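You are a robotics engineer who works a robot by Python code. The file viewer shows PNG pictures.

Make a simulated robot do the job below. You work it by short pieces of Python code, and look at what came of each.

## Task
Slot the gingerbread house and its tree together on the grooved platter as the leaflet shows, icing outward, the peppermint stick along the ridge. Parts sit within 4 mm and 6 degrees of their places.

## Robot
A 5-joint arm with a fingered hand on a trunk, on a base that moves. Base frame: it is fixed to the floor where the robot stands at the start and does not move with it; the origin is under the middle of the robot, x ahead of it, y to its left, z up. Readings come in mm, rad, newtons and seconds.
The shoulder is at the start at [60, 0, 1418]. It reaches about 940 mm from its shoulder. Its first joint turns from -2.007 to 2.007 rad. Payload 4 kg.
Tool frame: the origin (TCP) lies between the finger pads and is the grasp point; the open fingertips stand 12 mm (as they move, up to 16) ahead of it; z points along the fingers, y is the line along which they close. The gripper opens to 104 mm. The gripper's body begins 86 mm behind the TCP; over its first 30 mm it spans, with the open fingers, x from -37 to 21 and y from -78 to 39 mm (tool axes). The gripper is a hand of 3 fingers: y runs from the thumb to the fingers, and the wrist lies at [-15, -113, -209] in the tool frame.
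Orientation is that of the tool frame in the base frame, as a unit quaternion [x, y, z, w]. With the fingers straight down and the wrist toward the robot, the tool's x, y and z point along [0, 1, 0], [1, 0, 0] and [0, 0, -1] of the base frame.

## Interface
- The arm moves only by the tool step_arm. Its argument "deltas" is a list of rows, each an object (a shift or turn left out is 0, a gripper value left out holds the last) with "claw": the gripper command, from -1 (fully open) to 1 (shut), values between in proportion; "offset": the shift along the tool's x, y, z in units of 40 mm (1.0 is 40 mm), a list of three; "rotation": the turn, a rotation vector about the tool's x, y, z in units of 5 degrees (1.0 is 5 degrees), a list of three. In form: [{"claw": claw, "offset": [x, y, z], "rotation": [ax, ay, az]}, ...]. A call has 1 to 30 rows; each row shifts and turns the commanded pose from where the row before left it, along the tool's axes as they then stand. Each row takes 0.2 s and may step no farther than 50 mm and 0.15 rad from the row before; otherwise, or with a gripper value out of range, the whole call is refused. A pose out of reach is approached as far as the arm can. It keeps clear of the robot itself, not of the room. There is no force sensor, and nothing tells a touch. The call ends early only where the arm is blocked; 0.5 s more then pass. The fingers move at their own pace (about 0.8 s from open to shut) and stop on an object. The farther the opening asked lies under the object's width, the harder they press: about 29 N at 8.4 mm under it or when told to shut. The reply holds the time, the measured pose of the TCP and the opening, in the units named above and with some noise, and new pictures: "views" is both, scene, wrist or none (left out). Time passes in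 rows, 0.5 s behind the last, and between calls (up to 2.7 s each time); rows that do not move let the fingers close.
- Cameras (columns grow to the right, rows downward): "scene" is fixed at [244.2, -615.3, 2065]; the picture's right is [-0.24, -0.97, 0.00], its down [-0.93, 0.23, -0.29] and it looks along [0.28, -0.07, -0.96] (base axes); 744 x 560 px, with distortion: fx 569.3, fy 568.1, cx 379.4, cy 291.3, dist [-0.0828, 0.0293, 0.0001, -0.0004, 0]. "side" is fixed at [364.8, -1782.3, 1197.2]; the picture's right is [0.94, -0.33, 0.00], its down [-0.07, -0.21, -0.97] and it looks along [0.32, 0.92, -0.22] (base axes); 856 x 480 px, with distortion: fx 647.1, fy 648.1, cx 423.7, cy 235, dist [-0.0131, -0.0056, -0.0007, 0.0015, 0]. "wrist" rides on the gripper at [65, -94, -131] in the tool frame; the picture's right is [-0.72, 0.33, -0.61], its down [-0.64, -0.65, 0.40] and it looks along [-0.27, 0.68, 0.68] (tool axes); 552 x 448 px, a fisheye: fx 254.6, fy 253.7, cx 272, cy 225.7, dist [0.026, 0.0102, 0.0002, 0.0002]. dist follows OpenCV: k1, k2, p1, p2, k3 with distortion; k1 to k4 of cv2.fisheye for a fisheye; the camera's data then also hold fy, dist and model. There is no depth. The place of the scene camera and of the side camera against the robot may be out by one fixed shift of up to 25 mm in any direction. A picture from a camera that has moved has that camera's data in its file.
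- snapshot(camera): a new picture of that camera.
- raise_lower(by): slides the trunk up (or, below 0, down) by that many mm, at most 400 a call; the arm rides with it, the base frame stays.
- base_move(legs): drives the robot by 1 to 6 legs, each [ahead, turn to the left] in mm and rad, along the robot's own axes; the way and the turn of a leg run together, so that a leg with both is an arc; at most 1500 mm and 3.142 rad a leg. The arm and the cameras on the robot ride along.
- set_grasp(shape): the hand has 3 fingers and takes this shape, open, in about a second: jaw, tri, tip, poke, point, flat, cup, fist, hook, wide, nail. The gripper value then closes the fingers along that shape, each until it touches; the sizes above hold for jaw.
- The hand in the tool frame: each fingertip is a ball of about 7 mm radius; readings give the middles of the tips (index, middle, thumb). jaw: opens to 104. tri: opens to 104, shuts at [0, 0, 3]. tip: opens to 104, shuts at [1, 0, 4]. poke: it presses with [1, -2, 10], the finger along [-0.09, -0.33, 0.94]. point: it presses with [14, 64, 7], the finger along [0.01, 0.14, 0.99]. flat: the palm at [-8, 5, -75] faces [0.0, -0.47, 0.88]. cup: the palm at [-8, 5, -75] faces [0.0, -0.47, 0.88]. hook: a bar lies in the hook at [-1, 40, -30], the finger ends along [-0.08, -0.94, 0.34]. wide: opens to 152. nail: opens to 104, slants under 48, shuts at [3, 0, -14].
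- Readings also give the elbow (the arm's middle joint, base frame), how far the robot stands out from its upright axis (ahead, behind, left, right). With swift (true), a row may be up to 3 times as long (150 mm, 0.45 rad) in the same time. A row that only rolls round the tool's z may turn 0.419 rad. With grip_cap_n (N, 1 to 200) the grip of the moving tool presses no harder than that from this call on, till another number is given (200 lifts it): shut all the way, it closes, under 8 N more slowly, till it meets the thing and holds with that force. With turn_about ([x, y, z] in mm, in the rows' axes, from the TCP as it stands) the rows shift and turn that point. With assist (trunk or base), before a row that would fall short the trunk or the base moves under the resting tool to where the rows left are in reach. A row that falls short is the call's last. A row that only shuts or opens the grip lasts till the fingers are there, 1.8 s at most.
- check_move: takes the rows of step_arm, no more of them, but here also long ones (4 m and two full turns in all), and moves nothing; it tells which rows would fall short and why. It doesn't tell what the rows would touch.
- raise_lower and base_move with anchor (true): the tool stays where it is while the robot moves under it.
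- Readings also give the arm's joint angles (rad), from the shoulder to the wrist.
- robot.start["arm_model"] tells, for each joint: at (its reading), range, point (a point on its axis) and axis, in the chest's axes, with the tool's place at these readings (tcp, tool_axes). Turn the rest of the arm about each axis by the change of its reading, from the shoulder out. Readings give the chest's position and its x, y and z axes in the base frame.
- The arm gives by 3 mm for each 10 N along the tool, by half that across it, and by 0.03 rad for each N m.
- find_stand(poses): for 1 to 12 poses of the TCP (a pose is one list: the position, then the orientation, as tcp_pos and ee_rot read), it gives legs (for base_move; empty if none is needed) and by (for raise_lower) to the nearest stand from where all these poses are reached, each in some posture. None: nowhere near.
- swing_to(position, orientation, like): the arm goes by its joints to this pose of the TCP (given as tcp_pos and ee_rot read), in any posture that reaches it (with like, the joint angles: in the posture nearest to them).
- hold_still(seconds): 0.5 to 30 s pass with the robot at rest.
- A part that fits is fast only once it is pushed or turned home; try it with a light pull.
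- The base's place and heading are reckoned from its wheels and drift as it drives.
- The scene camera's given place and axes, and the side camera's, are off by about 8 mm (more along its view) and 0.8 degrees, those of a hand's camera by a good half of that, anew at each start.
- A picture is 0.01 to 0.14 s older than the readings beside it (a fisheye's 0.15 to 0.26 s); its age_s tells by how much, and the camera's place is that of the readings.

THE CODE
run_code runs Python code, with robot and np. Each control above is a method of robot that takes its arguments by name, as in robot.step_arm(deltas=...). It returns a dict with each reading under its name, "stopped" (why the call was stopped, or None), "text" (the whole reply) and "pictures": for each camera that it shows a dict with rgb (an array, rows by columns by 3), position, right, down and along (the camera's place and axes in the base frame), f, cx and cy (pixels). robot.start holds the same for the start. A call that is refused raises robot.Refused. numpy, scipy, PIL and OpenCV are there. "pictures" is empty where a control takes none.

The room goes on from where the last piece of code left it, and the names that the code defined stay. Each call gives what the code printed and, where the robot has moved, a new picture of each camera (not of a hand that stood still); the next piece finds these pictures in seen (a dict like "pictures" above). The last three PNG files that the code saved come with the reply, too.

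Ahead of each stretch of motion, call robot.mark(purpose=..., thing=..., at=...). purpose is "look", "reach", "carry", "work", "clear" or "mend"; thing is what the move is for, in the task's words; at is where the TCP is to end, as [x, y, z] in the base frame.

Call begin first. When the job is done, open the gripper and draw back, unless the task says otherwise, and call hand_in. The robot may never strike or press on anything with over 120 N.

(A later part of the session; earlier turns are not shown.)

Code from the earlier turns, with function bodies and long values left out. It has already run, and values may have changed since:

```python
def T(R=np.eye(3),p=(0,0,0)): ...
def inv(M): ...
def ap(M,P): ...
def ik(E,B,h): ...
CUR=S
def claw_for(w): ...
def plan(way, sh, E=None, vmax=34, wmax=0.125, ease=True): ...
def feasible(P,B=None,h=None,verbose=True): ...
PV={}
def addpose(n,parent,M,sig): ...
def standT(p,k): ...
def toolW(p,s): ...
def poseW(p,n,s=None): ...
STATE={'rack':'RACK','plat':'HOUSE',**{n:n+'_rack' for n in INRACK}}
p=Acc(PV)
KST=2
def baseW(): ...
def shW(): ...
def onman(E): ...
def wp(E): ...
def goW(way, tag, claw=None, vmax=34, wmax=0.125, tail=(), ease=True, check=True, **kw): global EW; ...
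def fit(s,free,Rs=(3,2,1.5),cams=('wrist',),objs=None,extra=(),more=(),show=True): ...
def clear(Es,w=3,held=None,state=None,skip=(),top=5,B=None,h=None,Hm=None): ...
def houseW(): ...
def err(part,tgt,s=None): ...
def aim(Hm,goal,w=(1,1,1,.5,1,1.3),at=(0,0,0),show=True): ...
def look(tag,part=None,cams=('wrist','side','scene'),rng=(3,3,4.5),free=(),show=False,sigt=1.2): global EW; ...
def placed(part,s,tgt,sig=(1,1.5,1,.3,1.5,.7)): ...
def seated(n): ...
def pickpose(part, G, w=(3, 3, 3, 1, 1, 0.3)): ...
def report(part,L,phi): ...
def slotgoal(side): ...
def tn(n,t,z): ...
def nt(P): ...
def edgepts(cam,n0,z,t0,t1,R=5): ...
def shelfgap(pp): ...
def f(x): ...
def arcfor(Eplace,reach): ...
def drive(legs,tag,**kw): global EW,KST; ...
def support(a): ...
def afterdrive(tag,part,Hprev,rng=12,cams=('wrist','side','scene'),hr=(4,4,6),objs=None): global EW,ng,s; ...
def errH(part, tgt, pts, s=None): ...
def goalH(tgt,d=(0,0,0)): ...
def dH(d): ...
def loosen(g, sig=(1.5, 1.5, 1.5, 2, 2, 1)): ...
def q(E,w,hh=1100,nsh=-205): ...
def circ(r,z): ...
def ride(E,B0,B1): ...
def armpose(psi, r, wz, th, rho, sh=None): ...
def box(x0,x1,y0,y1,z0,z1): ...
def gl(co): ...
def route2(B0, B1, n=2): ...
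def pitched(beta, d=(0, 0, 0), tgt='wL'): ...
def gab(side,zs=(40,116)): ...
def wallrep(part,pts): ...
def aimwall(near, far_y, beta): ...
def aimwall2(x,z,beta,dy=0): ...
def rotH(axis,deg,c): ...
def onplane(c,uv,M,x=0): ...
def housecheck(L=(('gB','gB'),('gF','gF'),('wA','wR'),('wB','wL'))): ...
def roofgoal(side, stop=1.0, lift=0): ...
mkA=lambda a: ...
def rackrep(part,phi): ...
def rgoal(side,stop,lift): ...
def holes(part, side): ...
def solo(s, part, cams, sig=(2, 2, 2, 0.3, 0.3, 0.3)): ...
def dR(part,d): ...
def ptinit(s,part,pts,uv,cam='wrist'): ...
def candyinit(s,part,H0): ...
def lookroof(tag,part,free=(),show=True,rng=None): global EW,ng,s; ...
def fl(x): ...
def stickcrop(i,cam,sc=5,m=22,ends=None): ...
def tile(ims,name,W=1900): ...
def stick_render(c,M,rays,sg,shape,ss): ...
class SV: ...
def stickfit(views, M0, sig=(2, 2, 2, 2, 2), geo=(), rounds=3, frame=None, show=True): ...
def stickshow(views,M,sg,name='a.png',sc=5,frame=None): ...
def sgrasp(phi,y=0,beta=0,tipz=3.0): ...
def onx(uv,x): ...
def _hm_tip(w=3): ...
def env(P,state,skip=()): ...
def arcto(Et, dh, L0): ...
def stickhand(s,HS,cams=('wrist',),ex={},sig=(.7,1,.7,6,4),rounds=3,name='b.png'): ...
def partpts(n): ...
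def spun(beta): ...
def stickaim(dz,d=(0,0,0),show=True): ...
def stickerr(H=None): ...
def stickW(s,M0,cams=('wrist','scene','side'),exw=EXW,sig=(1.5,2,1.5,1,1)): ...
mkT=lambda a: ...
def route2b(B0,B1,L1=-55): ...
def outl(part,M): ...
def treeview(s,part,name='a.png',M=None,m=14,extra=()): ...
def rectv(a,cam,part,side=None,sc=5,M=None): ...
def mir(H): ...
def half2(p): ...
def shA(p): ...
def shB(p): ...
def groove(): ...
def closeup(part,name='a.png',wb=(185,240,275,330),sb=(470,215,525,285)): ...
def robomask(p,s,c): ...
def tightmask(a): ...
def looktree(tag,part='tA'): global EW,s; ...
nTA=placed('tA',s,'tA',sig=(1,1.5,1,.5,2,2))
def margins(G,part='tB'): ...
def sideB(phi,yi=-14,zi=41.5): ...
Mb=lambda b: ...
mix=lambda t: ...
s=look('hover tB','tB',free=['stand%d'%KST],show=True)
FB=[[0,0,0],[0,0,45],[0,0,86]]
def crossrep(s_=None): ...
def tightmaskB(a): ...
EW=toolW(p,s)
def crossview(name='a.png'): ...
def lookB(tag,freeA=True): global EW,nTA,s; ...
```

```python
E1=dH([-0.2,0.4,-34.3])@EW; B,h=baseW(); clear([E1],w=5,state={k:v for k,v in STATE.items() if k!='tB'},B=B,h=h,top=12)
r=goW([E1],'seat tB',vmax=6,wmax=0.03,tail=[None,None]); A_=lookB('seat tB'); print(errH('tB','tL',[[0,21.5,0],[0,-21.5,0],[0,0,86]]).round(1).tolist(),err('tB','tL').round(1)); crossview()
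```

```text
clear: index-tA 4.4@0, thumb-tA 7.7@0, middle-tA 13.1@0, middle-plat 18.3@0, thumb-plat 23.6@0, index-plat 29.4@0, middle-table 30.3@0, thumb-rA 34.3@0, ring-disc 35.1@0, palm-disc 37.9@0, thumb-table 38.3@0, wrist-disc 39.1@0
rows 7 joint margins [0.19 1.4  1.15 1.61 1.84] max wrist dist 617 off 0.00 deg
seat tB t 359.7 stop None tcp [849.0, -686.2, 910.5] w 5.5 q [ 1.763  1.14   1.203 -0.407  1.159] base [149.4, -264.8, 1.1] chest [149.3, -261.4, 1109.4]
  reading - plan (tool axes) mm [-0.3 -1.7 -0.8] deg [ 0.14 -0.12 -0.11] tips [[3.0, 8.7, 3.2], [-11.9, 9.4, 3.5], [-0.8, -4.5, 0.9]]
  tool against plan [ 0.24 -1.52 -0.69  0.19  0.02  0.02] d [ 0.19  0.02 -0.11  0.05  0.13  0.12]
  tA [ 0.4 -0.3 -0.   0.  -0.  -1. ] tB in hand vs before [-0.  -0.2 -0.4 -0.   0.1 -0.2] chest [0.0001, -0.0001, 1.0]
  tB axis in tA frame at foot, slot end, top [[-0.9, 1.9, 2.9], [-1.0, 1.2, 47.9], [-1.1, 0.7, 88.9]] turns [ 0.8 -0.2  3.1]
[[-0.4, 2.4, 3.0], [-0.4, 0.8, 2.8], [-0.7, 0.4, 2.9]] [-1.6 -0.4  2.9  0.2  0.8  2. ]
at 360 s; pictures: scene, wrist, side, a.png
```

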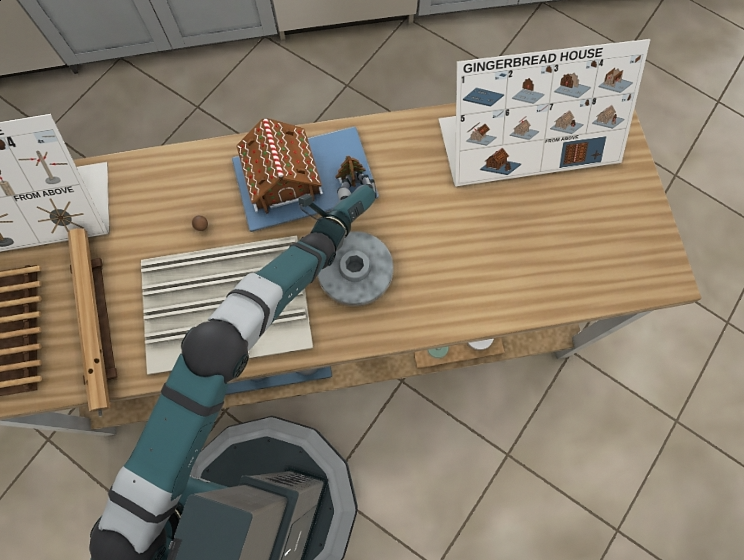

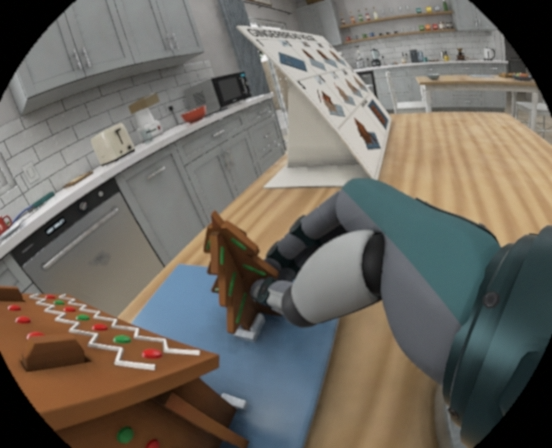

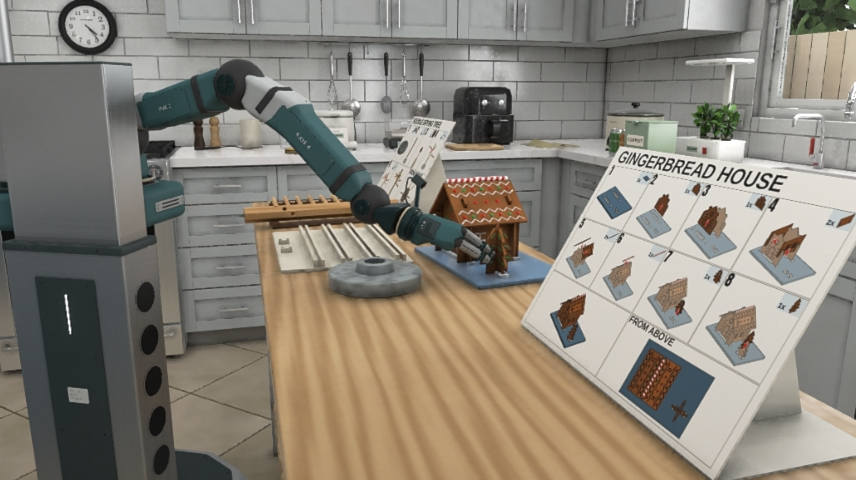

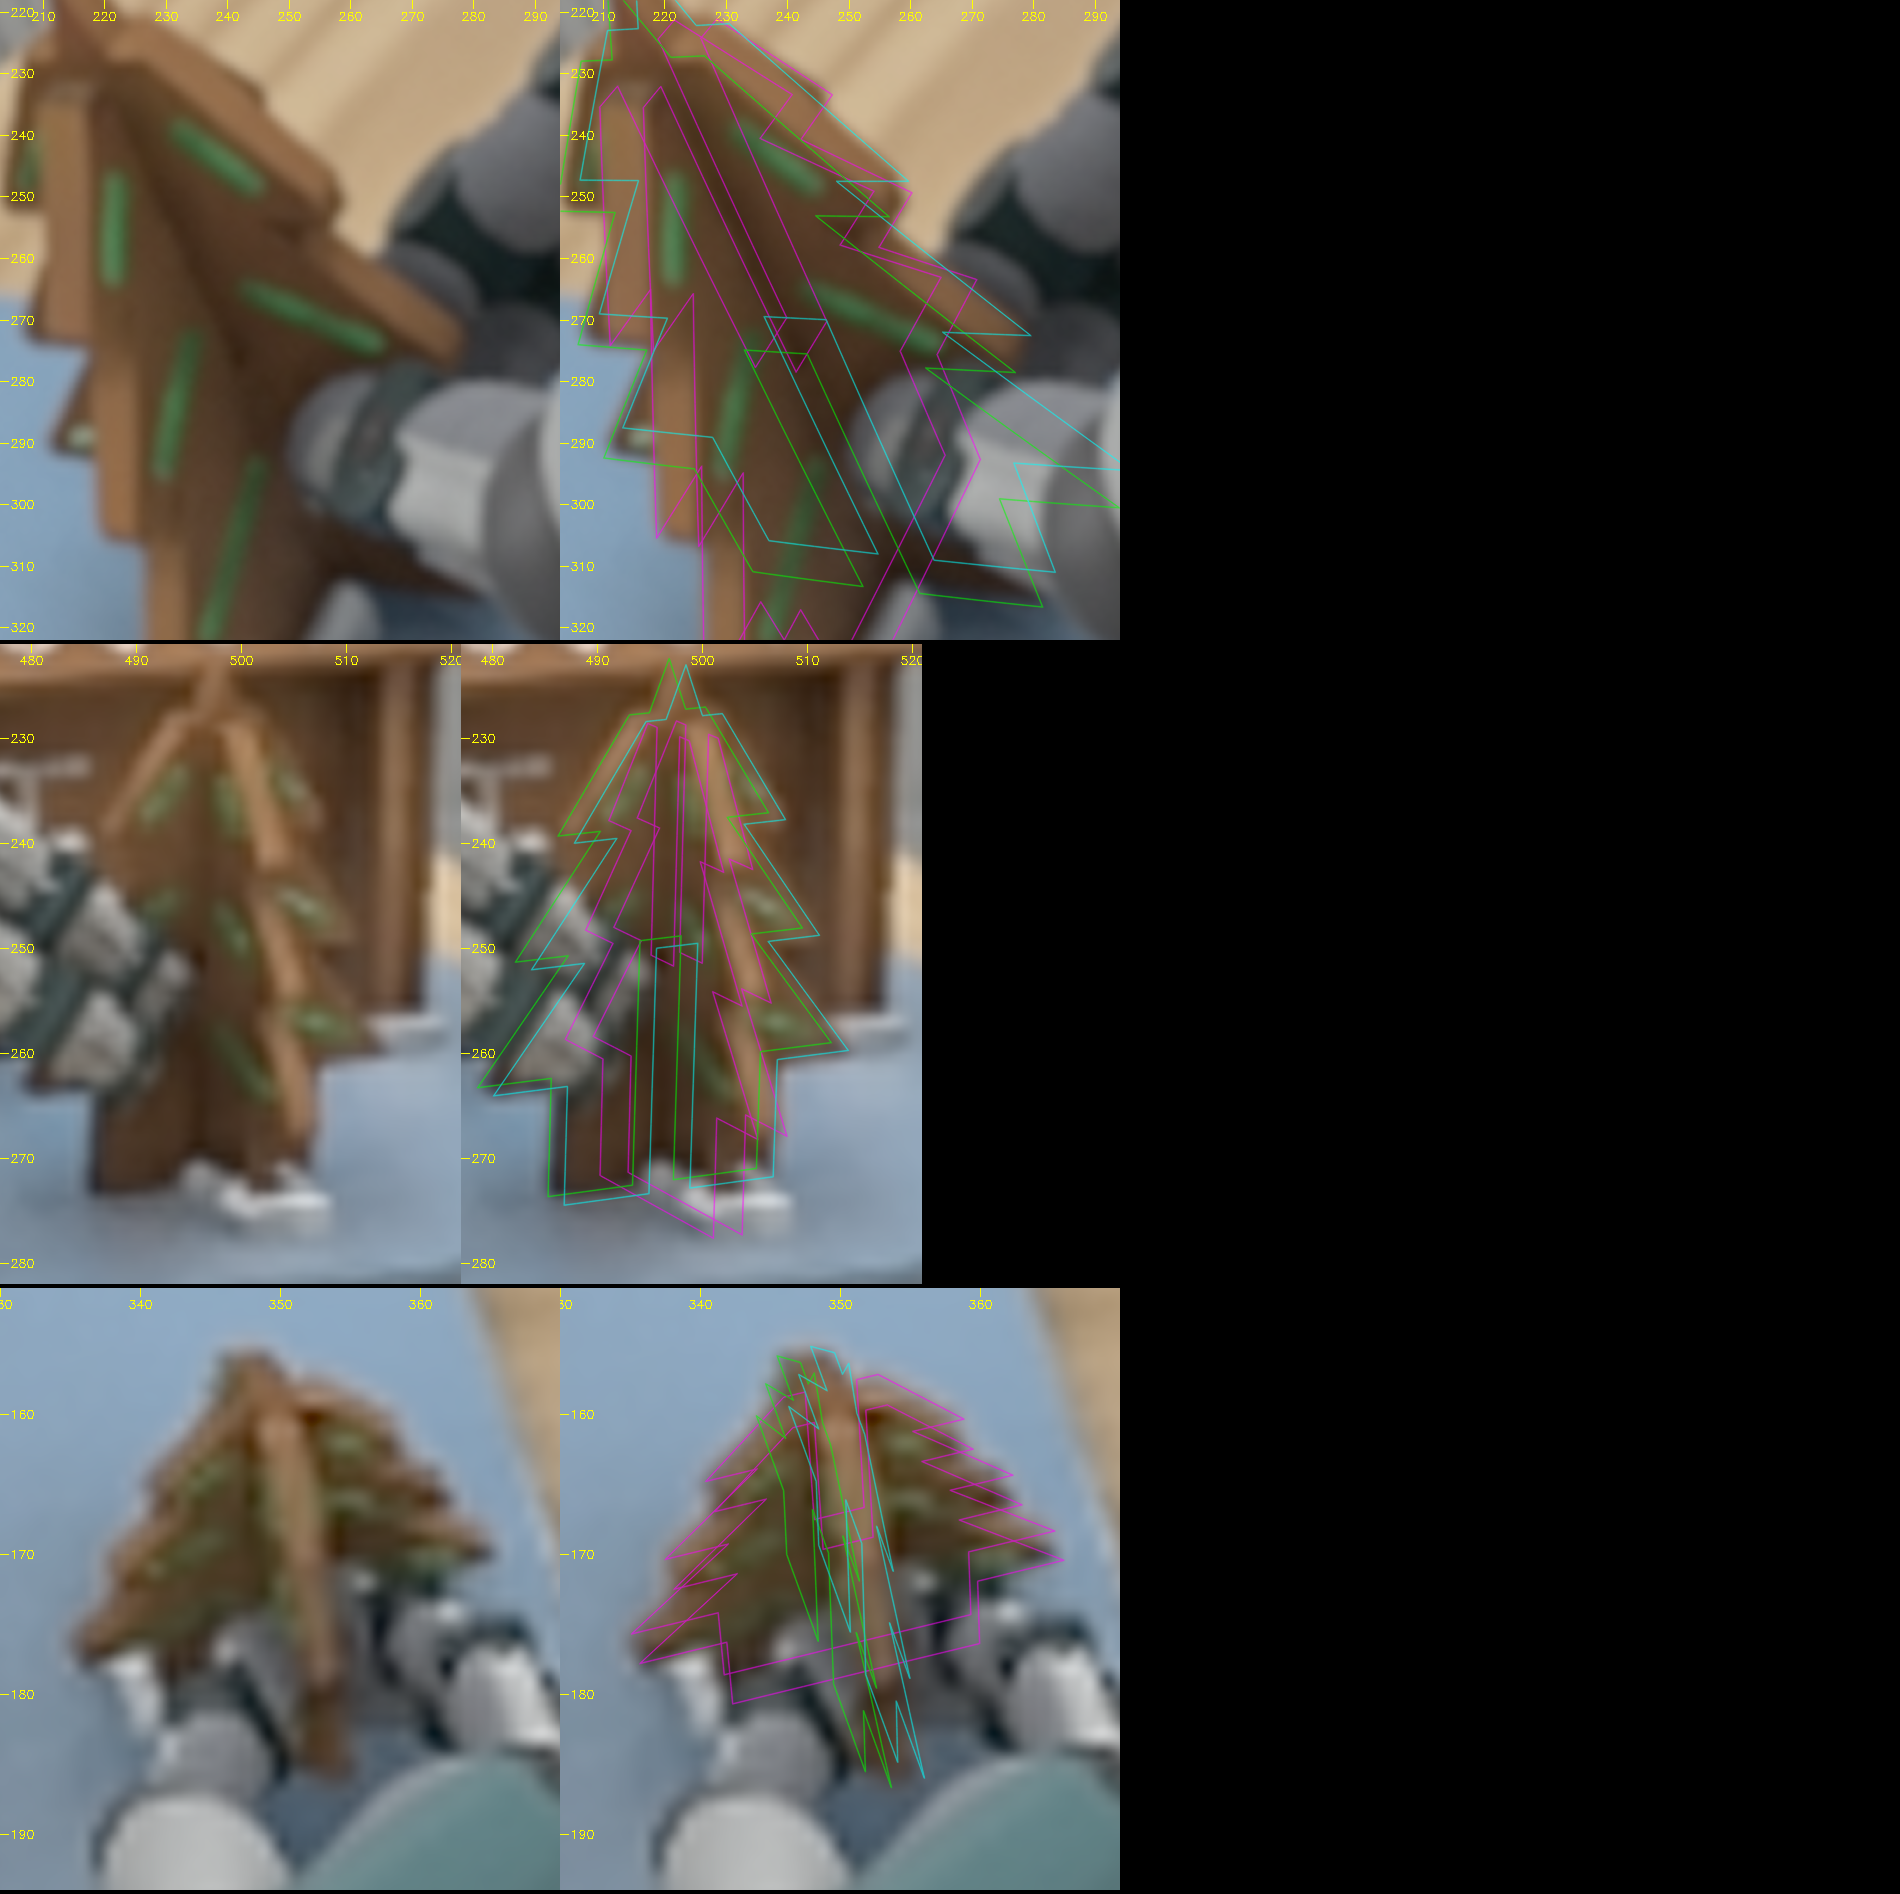

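```python
import inspect
E=dH([0.5,-1.2,-2.7])@EW
robot.mark(purpose='carry',thing='tree half with the bottom slot',at=[float(a) for a in ap(inv(standT(p,KST)),E[:3,3])])
goW([E],'down tB',vmax=1.5,wmax=0.03,tail=[None,None])
lookB('down tB')
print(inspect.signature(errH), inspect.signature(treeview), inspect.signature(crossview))
print(err('tB','tL').round(1))
try:
    print(errH('tB','tL',FB))
except Exception as e: print(e)
crossview()
```

```text
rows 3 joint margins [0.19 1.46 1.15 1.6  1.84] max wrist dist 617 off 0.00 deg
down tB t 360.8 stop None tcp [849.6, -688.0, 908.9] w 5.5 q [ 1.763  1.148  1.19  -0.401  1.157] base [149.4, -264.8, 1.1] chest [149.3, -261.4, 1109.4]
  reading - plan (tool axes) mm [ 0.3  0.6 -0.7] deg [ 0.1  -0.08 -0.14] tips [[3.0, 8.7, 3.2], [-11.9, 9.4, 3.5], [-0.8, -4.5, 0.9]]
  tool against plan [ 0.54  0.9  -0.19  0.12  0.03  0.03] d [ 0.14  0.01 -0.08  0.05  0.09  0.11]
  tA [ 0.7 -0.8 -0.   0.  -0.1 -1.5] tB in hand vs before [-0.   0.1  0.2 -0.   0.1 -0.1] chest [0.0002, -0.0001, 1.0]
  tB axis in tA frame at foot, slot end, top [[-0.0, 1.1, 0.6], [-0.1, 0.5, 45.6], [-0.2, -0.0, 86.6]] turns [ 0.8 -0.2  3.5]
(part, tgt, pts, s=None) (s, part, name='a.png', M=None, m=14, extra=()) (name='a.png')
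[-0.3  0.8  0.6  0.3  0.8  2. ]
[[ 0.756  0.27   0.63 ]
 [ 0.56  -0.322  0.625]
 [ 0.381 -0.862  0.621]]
at 361 s; pictures: scene, wrist, side, a.png
```

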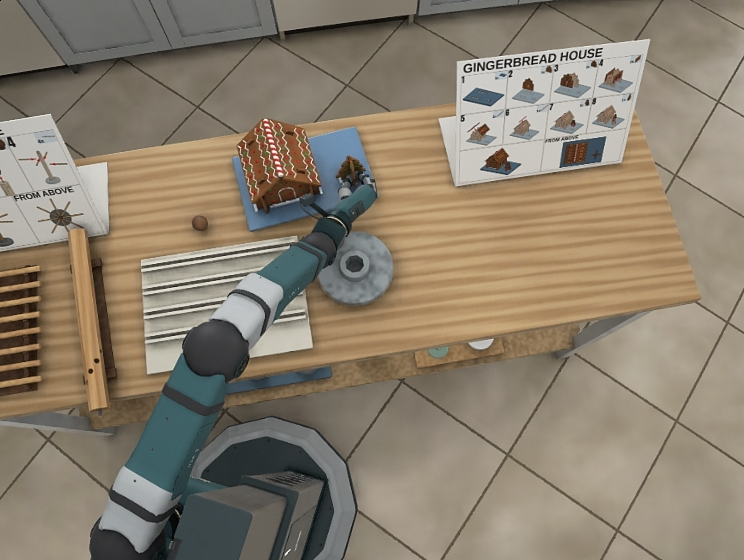

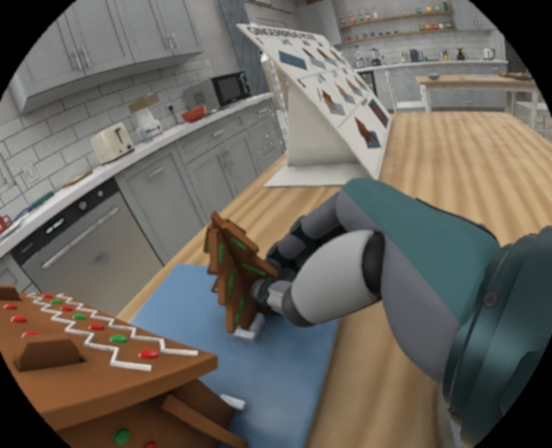

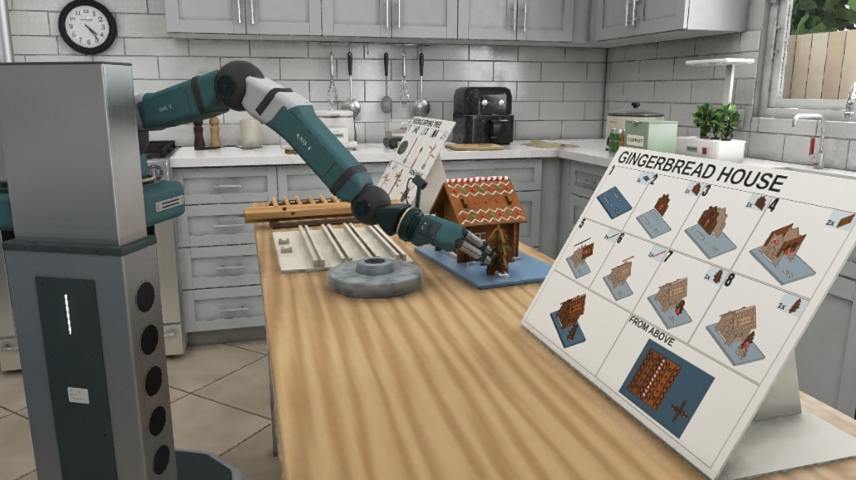

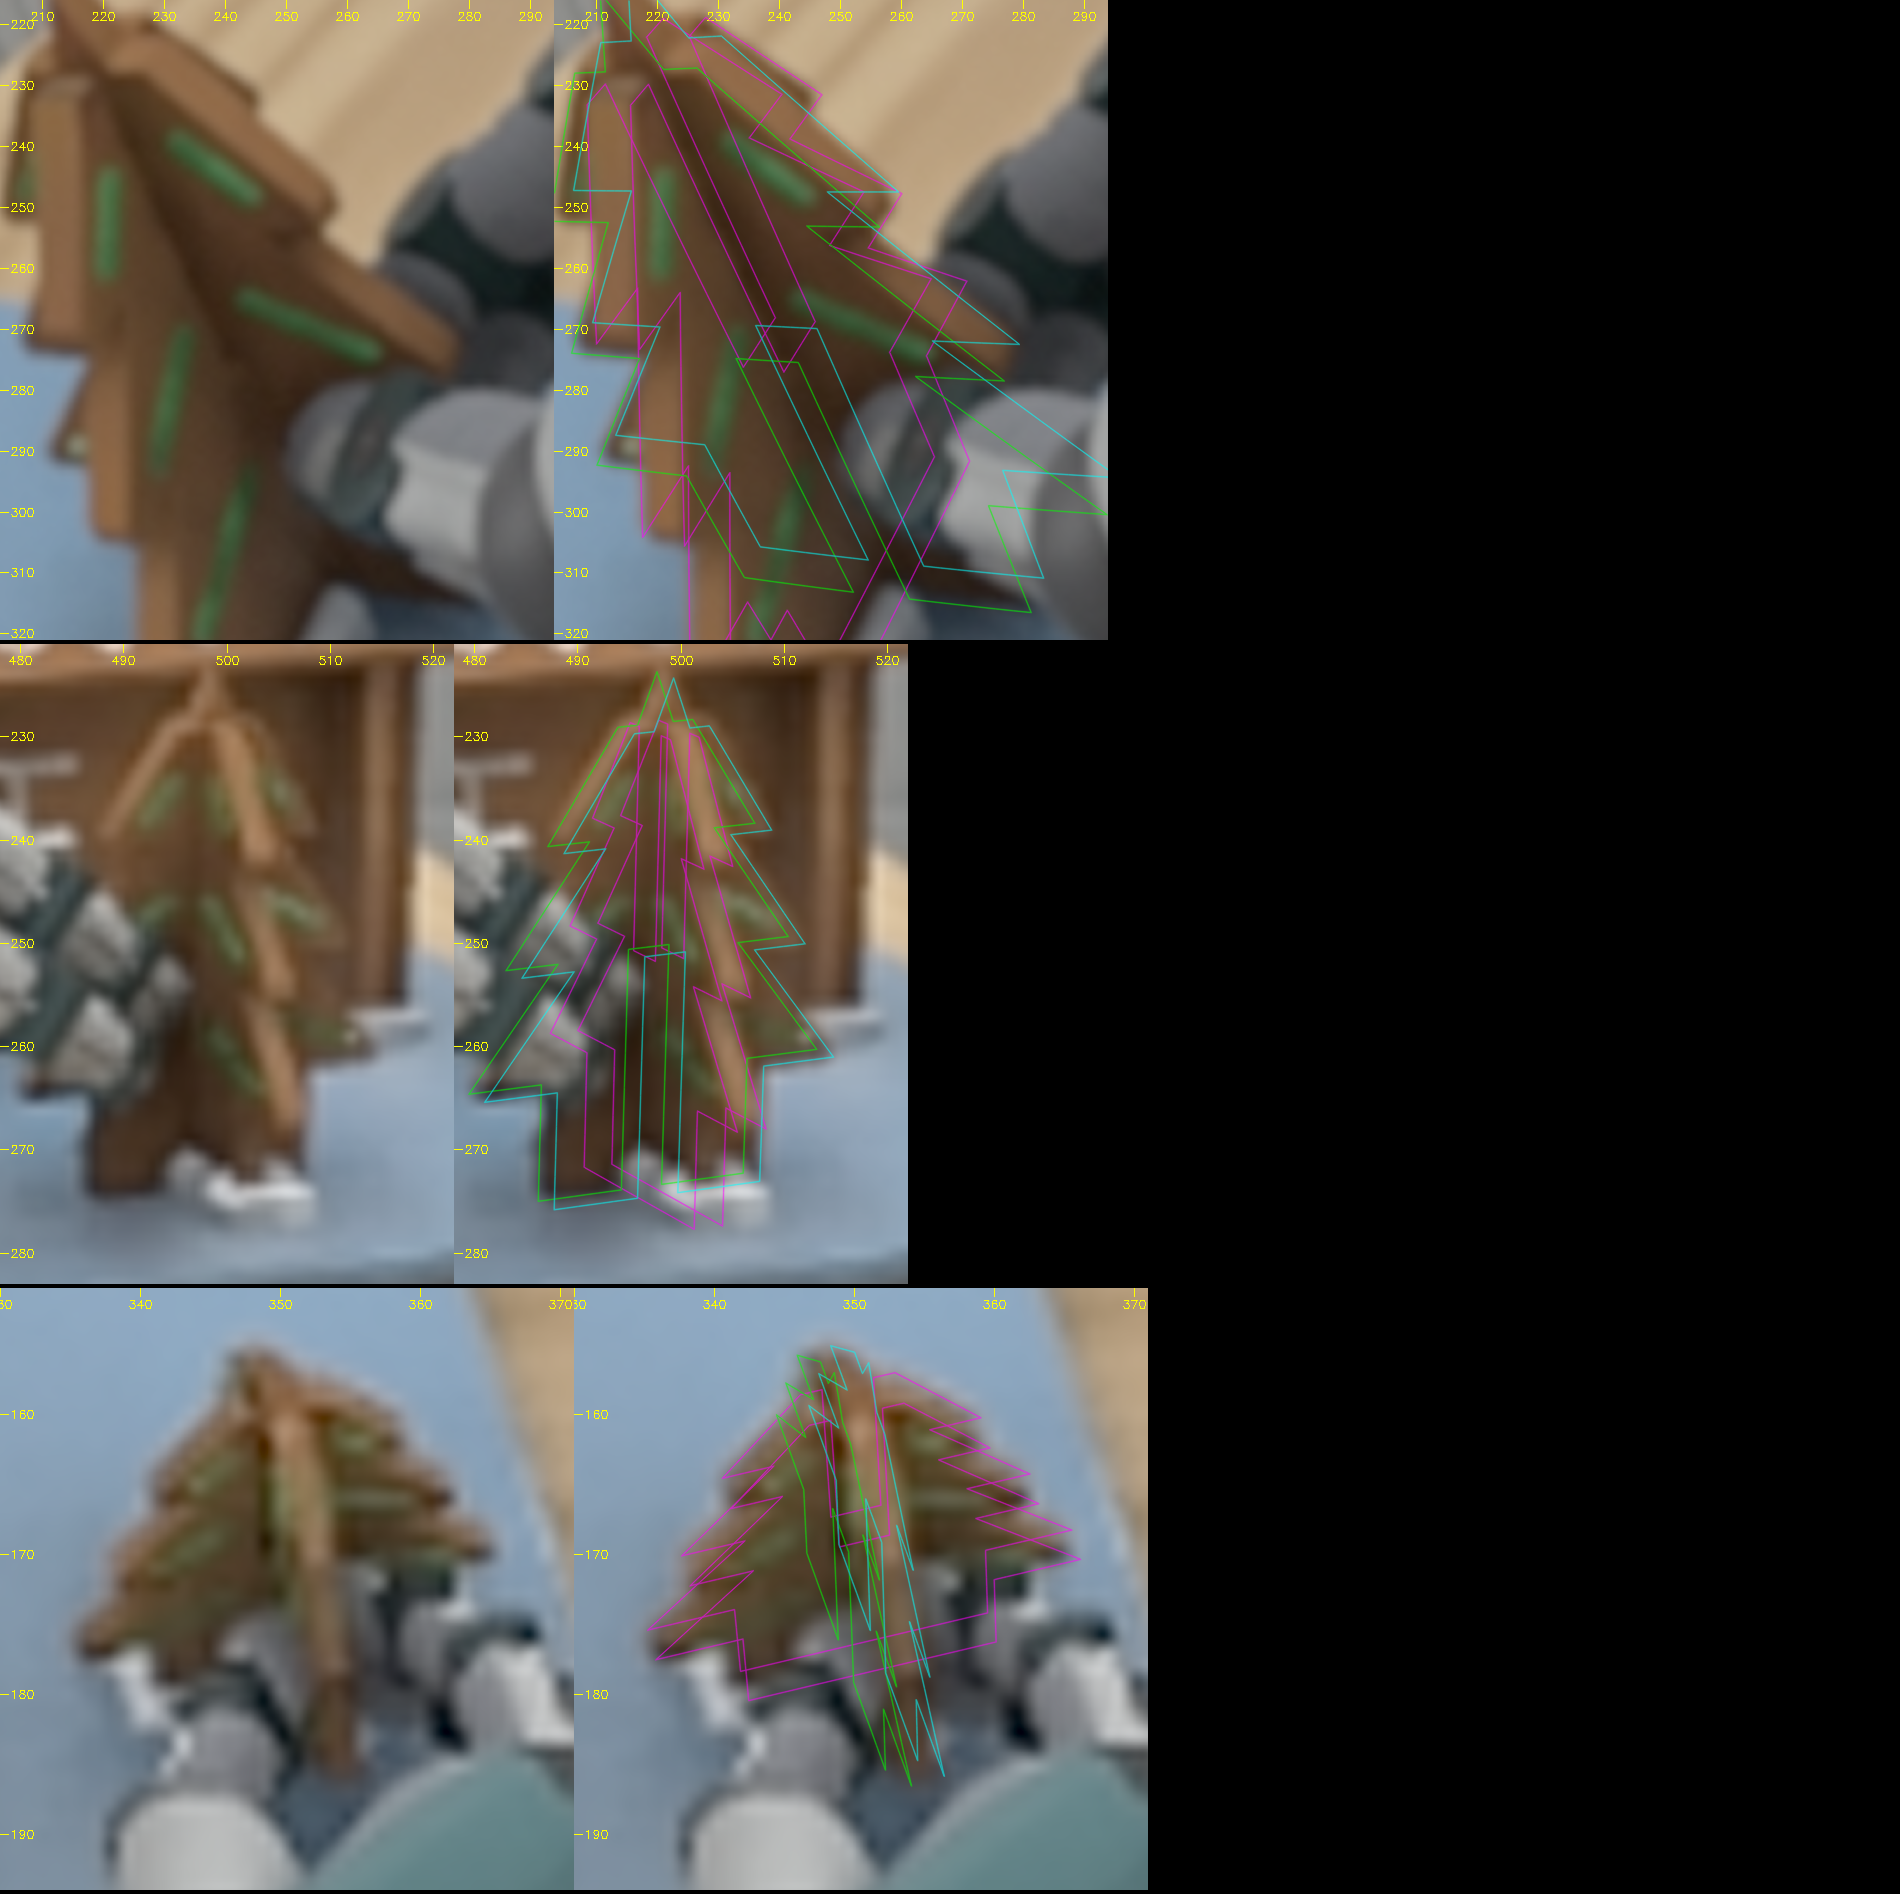

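```python
_st=dict(STATE)
nTB=placed('tB',s,'tL',sig=(1,1.5,1,.5,2,2)); seated(nTB)
print(STATE)
B,h=baseW(); print(B,h)
for w in (8,14,20,26,34,44):
    print(w,end=' '); clear([EW],w=w,top=6)
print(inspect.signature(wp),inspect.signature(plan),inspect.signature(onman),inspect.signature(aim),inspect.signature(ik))
print(wp(EW))
zax=EW[:3,2]
for name,d in (('-z',-zax),('-X',houseW()[:3,:3]@[-1,0,0]),('mix',houseW()[:3,:3]@np.array([-1,0,0.9])/1.345)):
    print(name)
    for w in (14,26):
        for L in (15,30,60,100):
            Es=[T(p=d*l)@EW for l in np.linspace(L*0.5,L,4)]
            print('   w',w,'L',L,end=' '); clear(Es,w=w,top=4,B=B,h=h)
```

```text
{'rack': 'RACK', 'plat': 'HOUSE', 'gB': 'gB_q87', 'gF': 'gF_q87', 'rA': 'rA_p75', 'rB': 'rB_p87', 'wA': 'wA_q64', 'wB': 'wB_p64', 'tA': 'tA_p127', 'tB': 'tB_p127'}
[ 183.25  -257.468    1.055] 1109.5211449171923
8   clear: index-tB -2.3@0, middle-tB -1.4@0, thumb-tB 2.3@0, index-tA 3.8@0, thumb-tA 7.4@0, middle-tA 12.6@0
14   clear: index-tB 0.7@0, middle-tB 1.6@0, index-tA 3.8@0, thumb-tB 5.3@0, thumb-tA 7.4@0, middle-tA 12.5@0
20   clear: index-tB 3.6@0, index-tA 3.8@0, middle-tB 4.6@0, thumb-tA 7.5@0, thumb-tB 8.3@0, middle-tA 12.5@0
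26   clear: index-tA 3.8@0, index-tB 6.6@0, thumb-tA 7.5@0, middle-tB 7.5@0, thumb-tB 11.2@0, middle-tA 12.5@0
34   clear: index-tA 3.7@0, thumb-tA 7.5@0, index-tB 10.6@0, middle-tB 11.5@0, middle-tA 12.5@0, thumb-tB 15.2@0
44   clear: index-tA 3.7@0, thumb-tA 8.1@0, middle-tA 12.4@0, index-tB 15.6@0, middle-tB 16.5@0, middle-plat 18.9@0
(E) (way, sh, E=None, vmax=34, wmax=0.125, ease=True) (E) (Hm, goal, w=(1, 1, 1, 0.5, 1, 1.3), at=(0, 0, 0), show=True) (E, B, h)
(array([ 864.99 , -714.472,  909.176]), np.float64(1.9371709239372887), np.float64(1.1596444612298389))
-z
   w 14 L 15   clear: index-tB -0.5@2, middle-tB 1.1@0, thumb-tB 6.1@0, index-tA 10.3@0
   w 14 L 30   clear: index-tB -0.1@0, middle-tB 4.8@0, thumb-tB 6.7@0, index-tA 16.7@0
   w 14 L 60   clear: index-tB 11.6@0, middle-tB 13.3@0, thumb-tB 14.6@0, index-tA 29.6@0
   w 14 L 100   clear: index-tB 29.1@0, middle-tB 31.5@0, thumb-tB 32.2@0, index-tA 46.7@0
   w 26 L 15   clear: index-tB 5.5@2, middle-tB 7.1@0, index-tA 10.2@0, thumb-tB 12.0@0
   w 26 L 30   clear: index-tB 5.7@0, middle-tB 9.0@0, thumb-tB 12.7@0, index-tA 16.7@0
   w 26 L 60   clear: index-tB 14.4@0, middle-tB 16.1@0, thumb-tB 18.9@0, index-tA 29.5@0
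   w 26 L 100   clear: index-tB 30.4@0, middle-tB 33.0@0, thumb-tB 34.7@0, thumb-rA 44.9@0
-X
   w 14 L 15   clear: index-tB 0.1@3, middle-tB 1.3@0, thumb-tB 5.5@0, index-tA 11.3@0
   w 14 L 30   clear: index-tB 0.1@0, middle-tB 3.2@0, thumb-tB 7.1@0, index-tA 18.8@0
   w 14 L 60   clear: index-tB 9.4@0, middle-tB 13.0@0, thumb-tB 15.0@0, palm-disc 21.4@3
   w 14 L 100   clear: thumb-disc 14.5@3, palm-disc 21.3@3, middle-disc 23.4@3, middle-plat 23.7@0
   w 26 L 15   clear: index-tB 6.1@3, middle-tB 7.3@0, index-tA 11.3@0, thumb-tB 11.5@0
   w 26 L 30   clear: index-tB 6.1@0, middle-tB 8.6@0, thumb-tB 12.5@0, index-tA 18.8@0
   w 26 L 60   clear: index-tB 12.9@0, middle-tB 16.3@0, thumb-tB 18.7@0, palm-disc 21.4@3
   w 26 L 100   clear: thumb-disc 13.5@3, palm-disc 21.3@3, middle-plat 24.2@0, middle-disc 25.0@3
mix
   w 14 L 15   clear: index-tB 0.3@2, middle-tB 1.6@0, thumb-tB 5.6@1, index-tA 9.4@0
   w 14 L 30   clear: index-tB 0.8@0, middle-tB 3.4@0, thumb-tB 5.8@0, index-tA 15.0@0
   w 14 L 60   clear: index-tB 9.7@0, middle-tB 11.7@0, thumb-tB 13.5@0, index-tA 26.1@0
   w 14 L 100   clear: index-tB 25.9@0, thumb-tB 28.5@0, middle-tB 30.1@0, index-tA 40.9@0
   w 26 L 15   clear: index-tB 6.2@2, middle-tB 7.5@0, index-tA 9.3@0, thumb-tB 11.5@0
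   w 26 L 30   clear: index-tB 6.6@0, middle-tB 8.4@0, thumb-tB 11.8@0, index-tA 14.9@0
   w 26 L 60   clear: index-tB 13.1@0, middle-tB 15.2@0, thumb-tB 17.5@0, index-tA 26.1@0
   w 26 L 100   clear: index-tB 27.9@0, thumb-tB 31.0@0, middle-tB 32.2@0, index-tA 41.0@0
at 361 s; pictures: none, as the robot has not moved
```

```python
robot.mark(purpose='clear',thing='tree half with the bottom slot',at=[float(a) for a in ap(inv(standT(p,KST)),EW[:3,3])])
goW([],'release tB',tail=[claw_for(4),claw_for(9),claw_for(16),claw_for(28),None,None])
s=look('released tB',None,free=[nTB,nTA,'stand%d'%KST])
print('tB',err('tB','tL').round(1),'tA',err('tA','tA').round(1)); crossrep(); crossview()
```

```text
release tB t 363.0 stop None tcp [849.6, -688.0, 909.0] w 26.3 q [ 1.763  1.148  1.19  -0.401  1.157] base [149.4, -264.8, 1.1] chest [149.3, -261.4, 1109.4]
  reading - plan (tool axes) mm [-0.2 -0.3 -0.6] deg [-0.01 -0.11 -0.16] tips [[6.0, 21.4, 4.4], [-11.1, 20.7, 4.2], [-0.8, -20.6, 2.4]]
  tool against plan [ 0.1   0.01 -0.05 -0.02  0.01 -0.01] d [ 0.16  0.01 -0.09  0.03  0.1   0.08]
tB [ 0.9  1.6  0.  -0.  -0.7  2.8] tA [ 0.9 -0.1 -0.   0.   0.1 -1. ]
  tB axis in tA frame at foot, slot end, top [[0.7, -0.8, 0.0], [0.6, -0.2, 45.0], [0.5, 0.3, 86.0]] turns [-0.7 -0.1  3.8]
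at 363 s; pictures: scene, wrist, side, a.png
```

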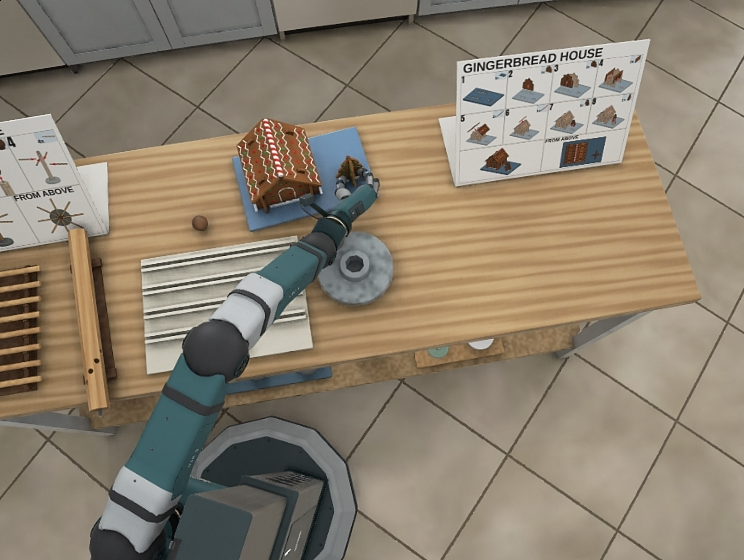

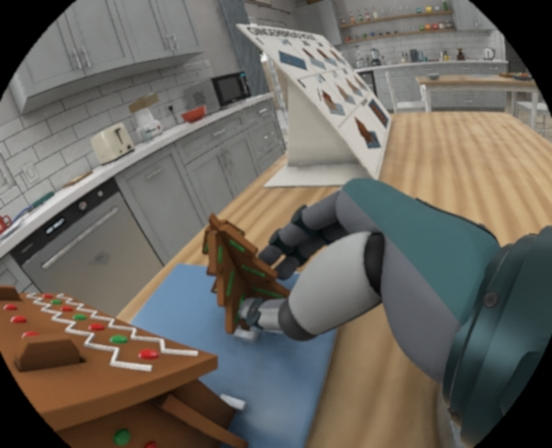

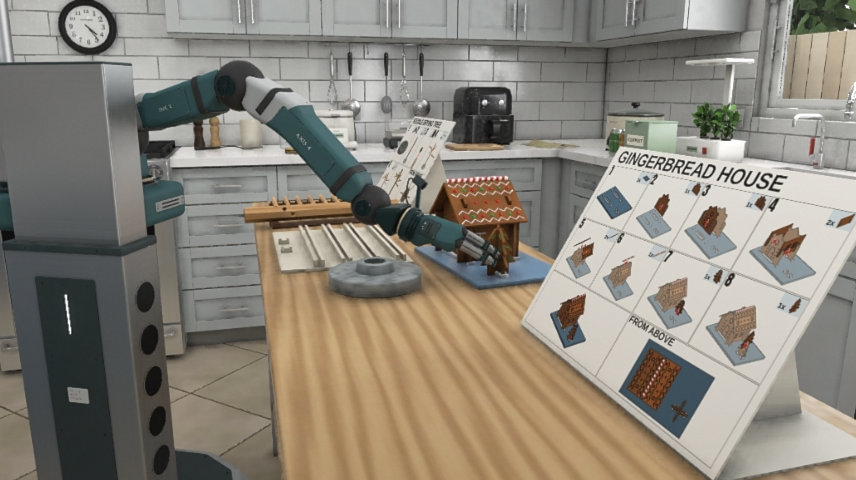

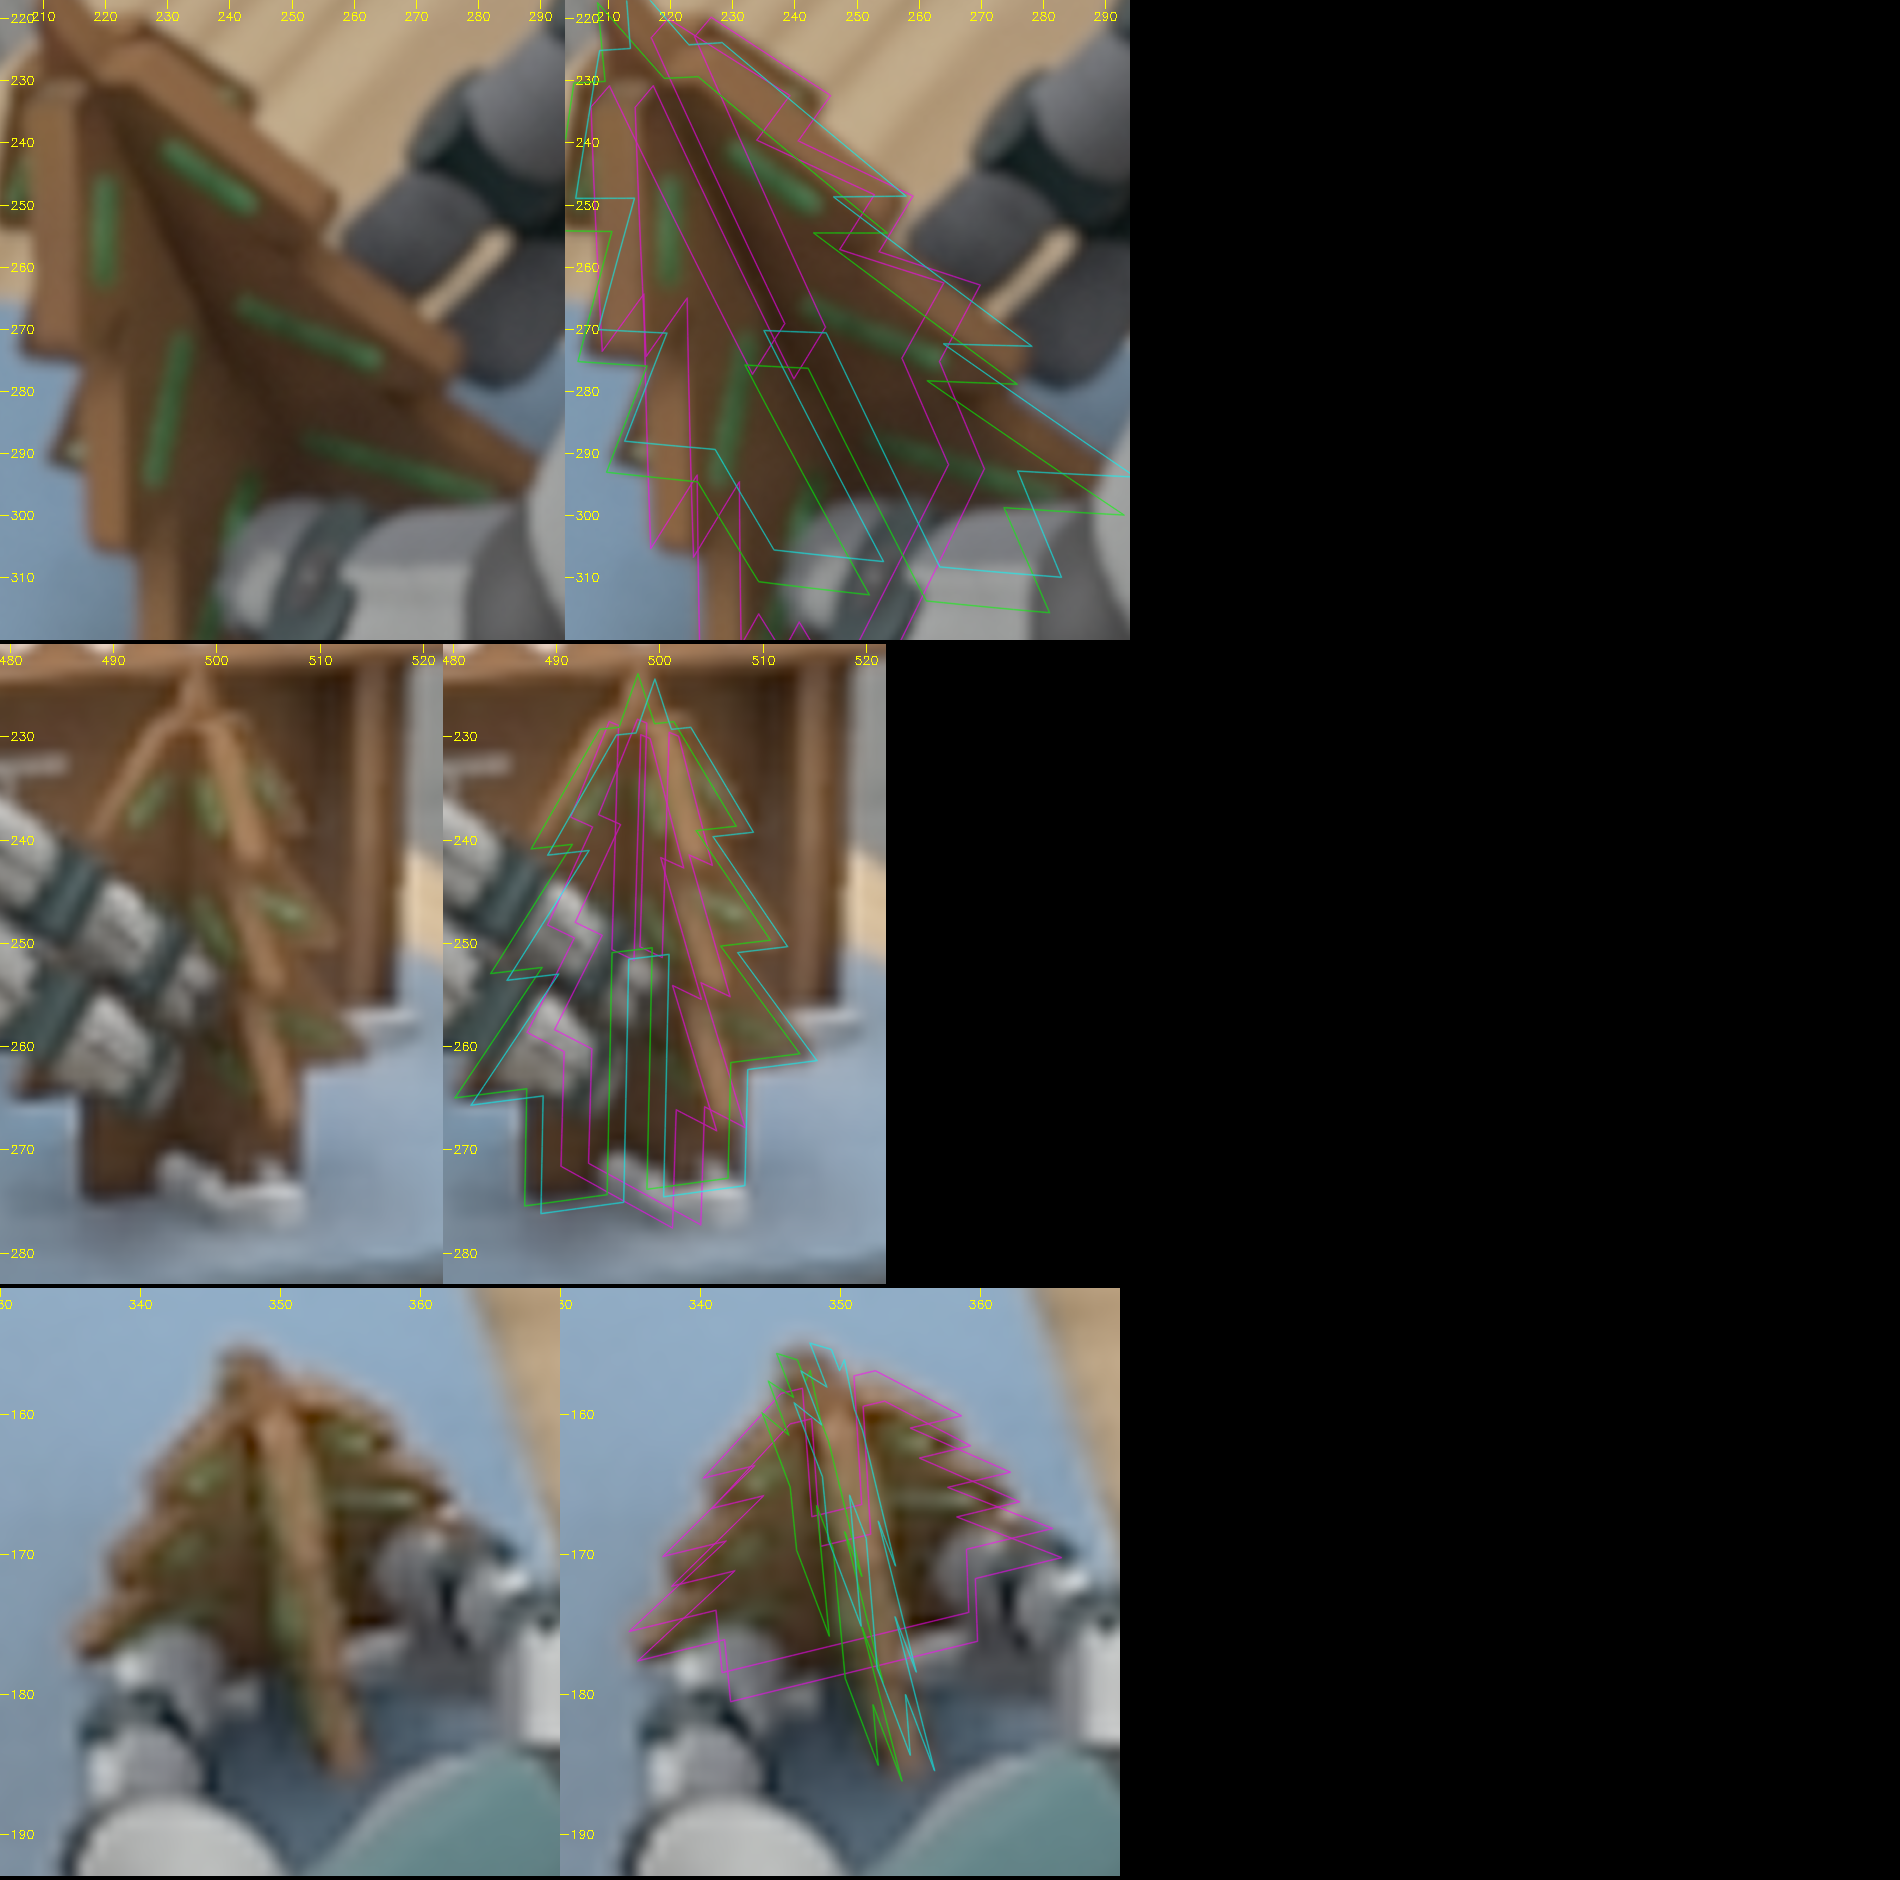

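```python
B,h=baseW()
p0,th0,rho0=wp(EW)
RH=houseW()[:3,:3]
def cand(d1,d2,dth=0,drho=0):
    return [(p0+RH@np.array(d1,float),th0,rho0),(p0+RH@np.array(d2,float),th0+dth,rho0+drho)]
for d1,d2 in (([-40,0,32],[-120,0,130]),([-40,0,32],[-130,10,150]),([-40,0,32],[-100,0,150])):
    way=cand(d1,d2)
    A=onman(EW); Pp=plan(way,shW(),A,26,0.1,True)
    print(d2,len(Pp),'feasible',feasible(Pp,B,h),'q end',np.round(ik(Pp[-1],B,h)[0],2))
    for i,E in enumerate(Pp):
        d=np.linalg.norm(E[:3,3]-EW[:3,3]); w=np.interp(d,[0,35,140],[30,34,104])
        print('  ',i,E[:3,3].round(0),round(w),end=' '); clear([E],w=w,top=4,B=B,h=h)
```

```text
rows 8 joint margins [0.08 1.   0.89 1.55 1.84] max wrist dist 609 off 0.00 deg
[-120, 0, 130] 8 feasible True q end [ 1.88  0.69  1.67 -0.42  1.16]
   0 [ 855. -715.  917.] 31   clear: index-tB 9.1@0, middle-tB 11.4@0, thumb-tB 14.6@0, index-tA 14.9@0
   1 [ 835. -716.  933.] 36   clear: index-tB 24.2@0, middle-tB 26.3@0, thumb-tB 26.8@0, index-tA 35.4@0
   2 [ 816. -717.  950.] 53   clear: thumb-rA 39.9@0, thumb-tB 47.9@0, index-tB 48.9@0, middle-tB 52.7@0
   3 [ 799. -718.  968.] 70   clear: thumb-rA 45.5@0, thumb-wA 66.8@0, thumb-gF 68.2@0, thumb-tB 70.4@0
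   4 [ 782. -719.  988.] 87   clear: thumb-rA 60.0@0, thumb-wA 75.9@0, thumb-gF 83.4@0, thumb-disc 90.9@0
   5 [ 766. -720. 1008.] 104   clear: thumb-rA 75.9@0, thumb-wA 90.3@0, thumb-gF 94.9@0, thumb-disc 104.5@0
   6 [ 752. -721. 1029.] 104   clear: thumb-rA 95.5@0, thumb-wA 111.5@0, thumb-gF 111.7@0, thumb-stick 120.3@0
   7 [ 745. -722. 1039.] 104   clear: thumb-rA 105.2@0, thumb-gF 120.8@0, thumb-wA 122.6@0, thumb-stick 125.0@0
rows 9 joint margins [0.08 0.93 0.84 1.54 1.84] max wrist dist 609 off 0.00 deg
[-130, 10, 150] 9 feasible True q end [ 1.88  0.62  1.73 -0.41  1.16]
   0 [ 855. -715.  917.] 31   clear: index-tB 9.3@0, middle-tB 11.6@0, thumb-tB 14.4@0, index-tA 14.8@0
   1 [ 835. -717.  932.] 36   clear: index-tB 23.9@0, middle-tB 26.0@0, thumb-tB 26.1@0, index-tA 35.0@0
   2 [ 817. -717.  949.] 52   clear: thumb-rA 39.5@0, thumb-tB 47.3@0, index-tB 47.6@0, middle-tB 51.4@0
   3 [ 800. -717.  968.] 69   clear: thumb-rA 43.8@0, thumb-wA 65.2@0, thumb-gF 66.6@0, thumb-tB 70.0@0
   4 [ 783. -716.  987.] 86   clear: thumb-rA 57.7@0, thumb-wA 73.3@0, thumb-gF 81.2@0, thumb-disc 90.6@0
   5 [ 768. -716. 1006.] 102   clear: thumb-rA 72.7@0, thumb-wA 87.1@0, thumb-gF 91.8@0, thumb-disc 103.9@0
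   6 [ 754. -715. 1027.] 104   clear: thumb-rA 90.8@0, thumb-wA 107.4@0, thumb-gF 107.6@0, thumb-stick 114.7@0
   7 [ 741. -713. 1048.] 104   clear: thumb-rA 108.7@0, thumb-stick 123.1@0, thumb-rB 124.3@0, thumb-gF 124.7@0
   8 [ 735. -712. 1059.] 104   clear: thumb-rA 117.3@0, thumb-stick 128.3@0, thumb-rB 129.8@0, thumb-gF 133.0@0
rows 9 joint margins [0.1  1.   0.96 1.56 1.84] max wrist dist 609 off 0.00 deg
[-100, 0, 150] 9 feasible True q end [ 1.86  0.68  1.61 -0.35  1.16]
   0 [ 855. -715.  916.] 31   clear: index-tB 8.9@0, middle-tB 11.0@0, index-tA 14.3@0, thumb-tB 14.6@0
   1 [ 837. -716.  930.] 34   clear: index-tB 21.7@0, middle-tB 23.2@0, thumb-tB 23.8@0, index-tA 33.2@0
   2 [ 821. -717.  946.] 49   clear: thumb-rA 38.2@0, index-tB 42.6@0, thumb-tB 42.6@0, middle-tB 46.2@0
   3 [ 807. -718.  965.] 64   clear: thumb-rA 41.2@0, thumb-tB 61.7@0, thumb-gF 62.7@0, thumb-wA 64.1@0
   4 [ 794. -719.  984.] 79   clear: thumb-rA 51.5@0, thumb-wA 69.1@0, thumb-gF 74.0@0, thumb-tB 82.1@0
   5 [ 783. -719. 1005.] 94   clear: thumb-rA 64.5@0, thumb-wA 79.4@0, thumb-gF 82.8@0, thumb-tB 102.2@0
   6 [ 774. -720. 1026.] 104   clear: thumb-rA 78.2@0, thumb-gF 92.4@0, thumb-wA 94.7@0, thumb-stick 106.4@0
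   7 [ 768. -720. 1048.] 104   clear: thumb-rA 94.0@0, thumb-gF 106.5@0, thumb-stick 111.4@0, thumb-wA 113.8@0
   8 [ 765. -720. 1059.] 104   clear: thumb-rA 101.6@0, thumb-gF 113.3@0, thumb-stick 114.8@0, thumb-rB 117.9@0
at 363 s; pictures: none, as the robot has not moved
```

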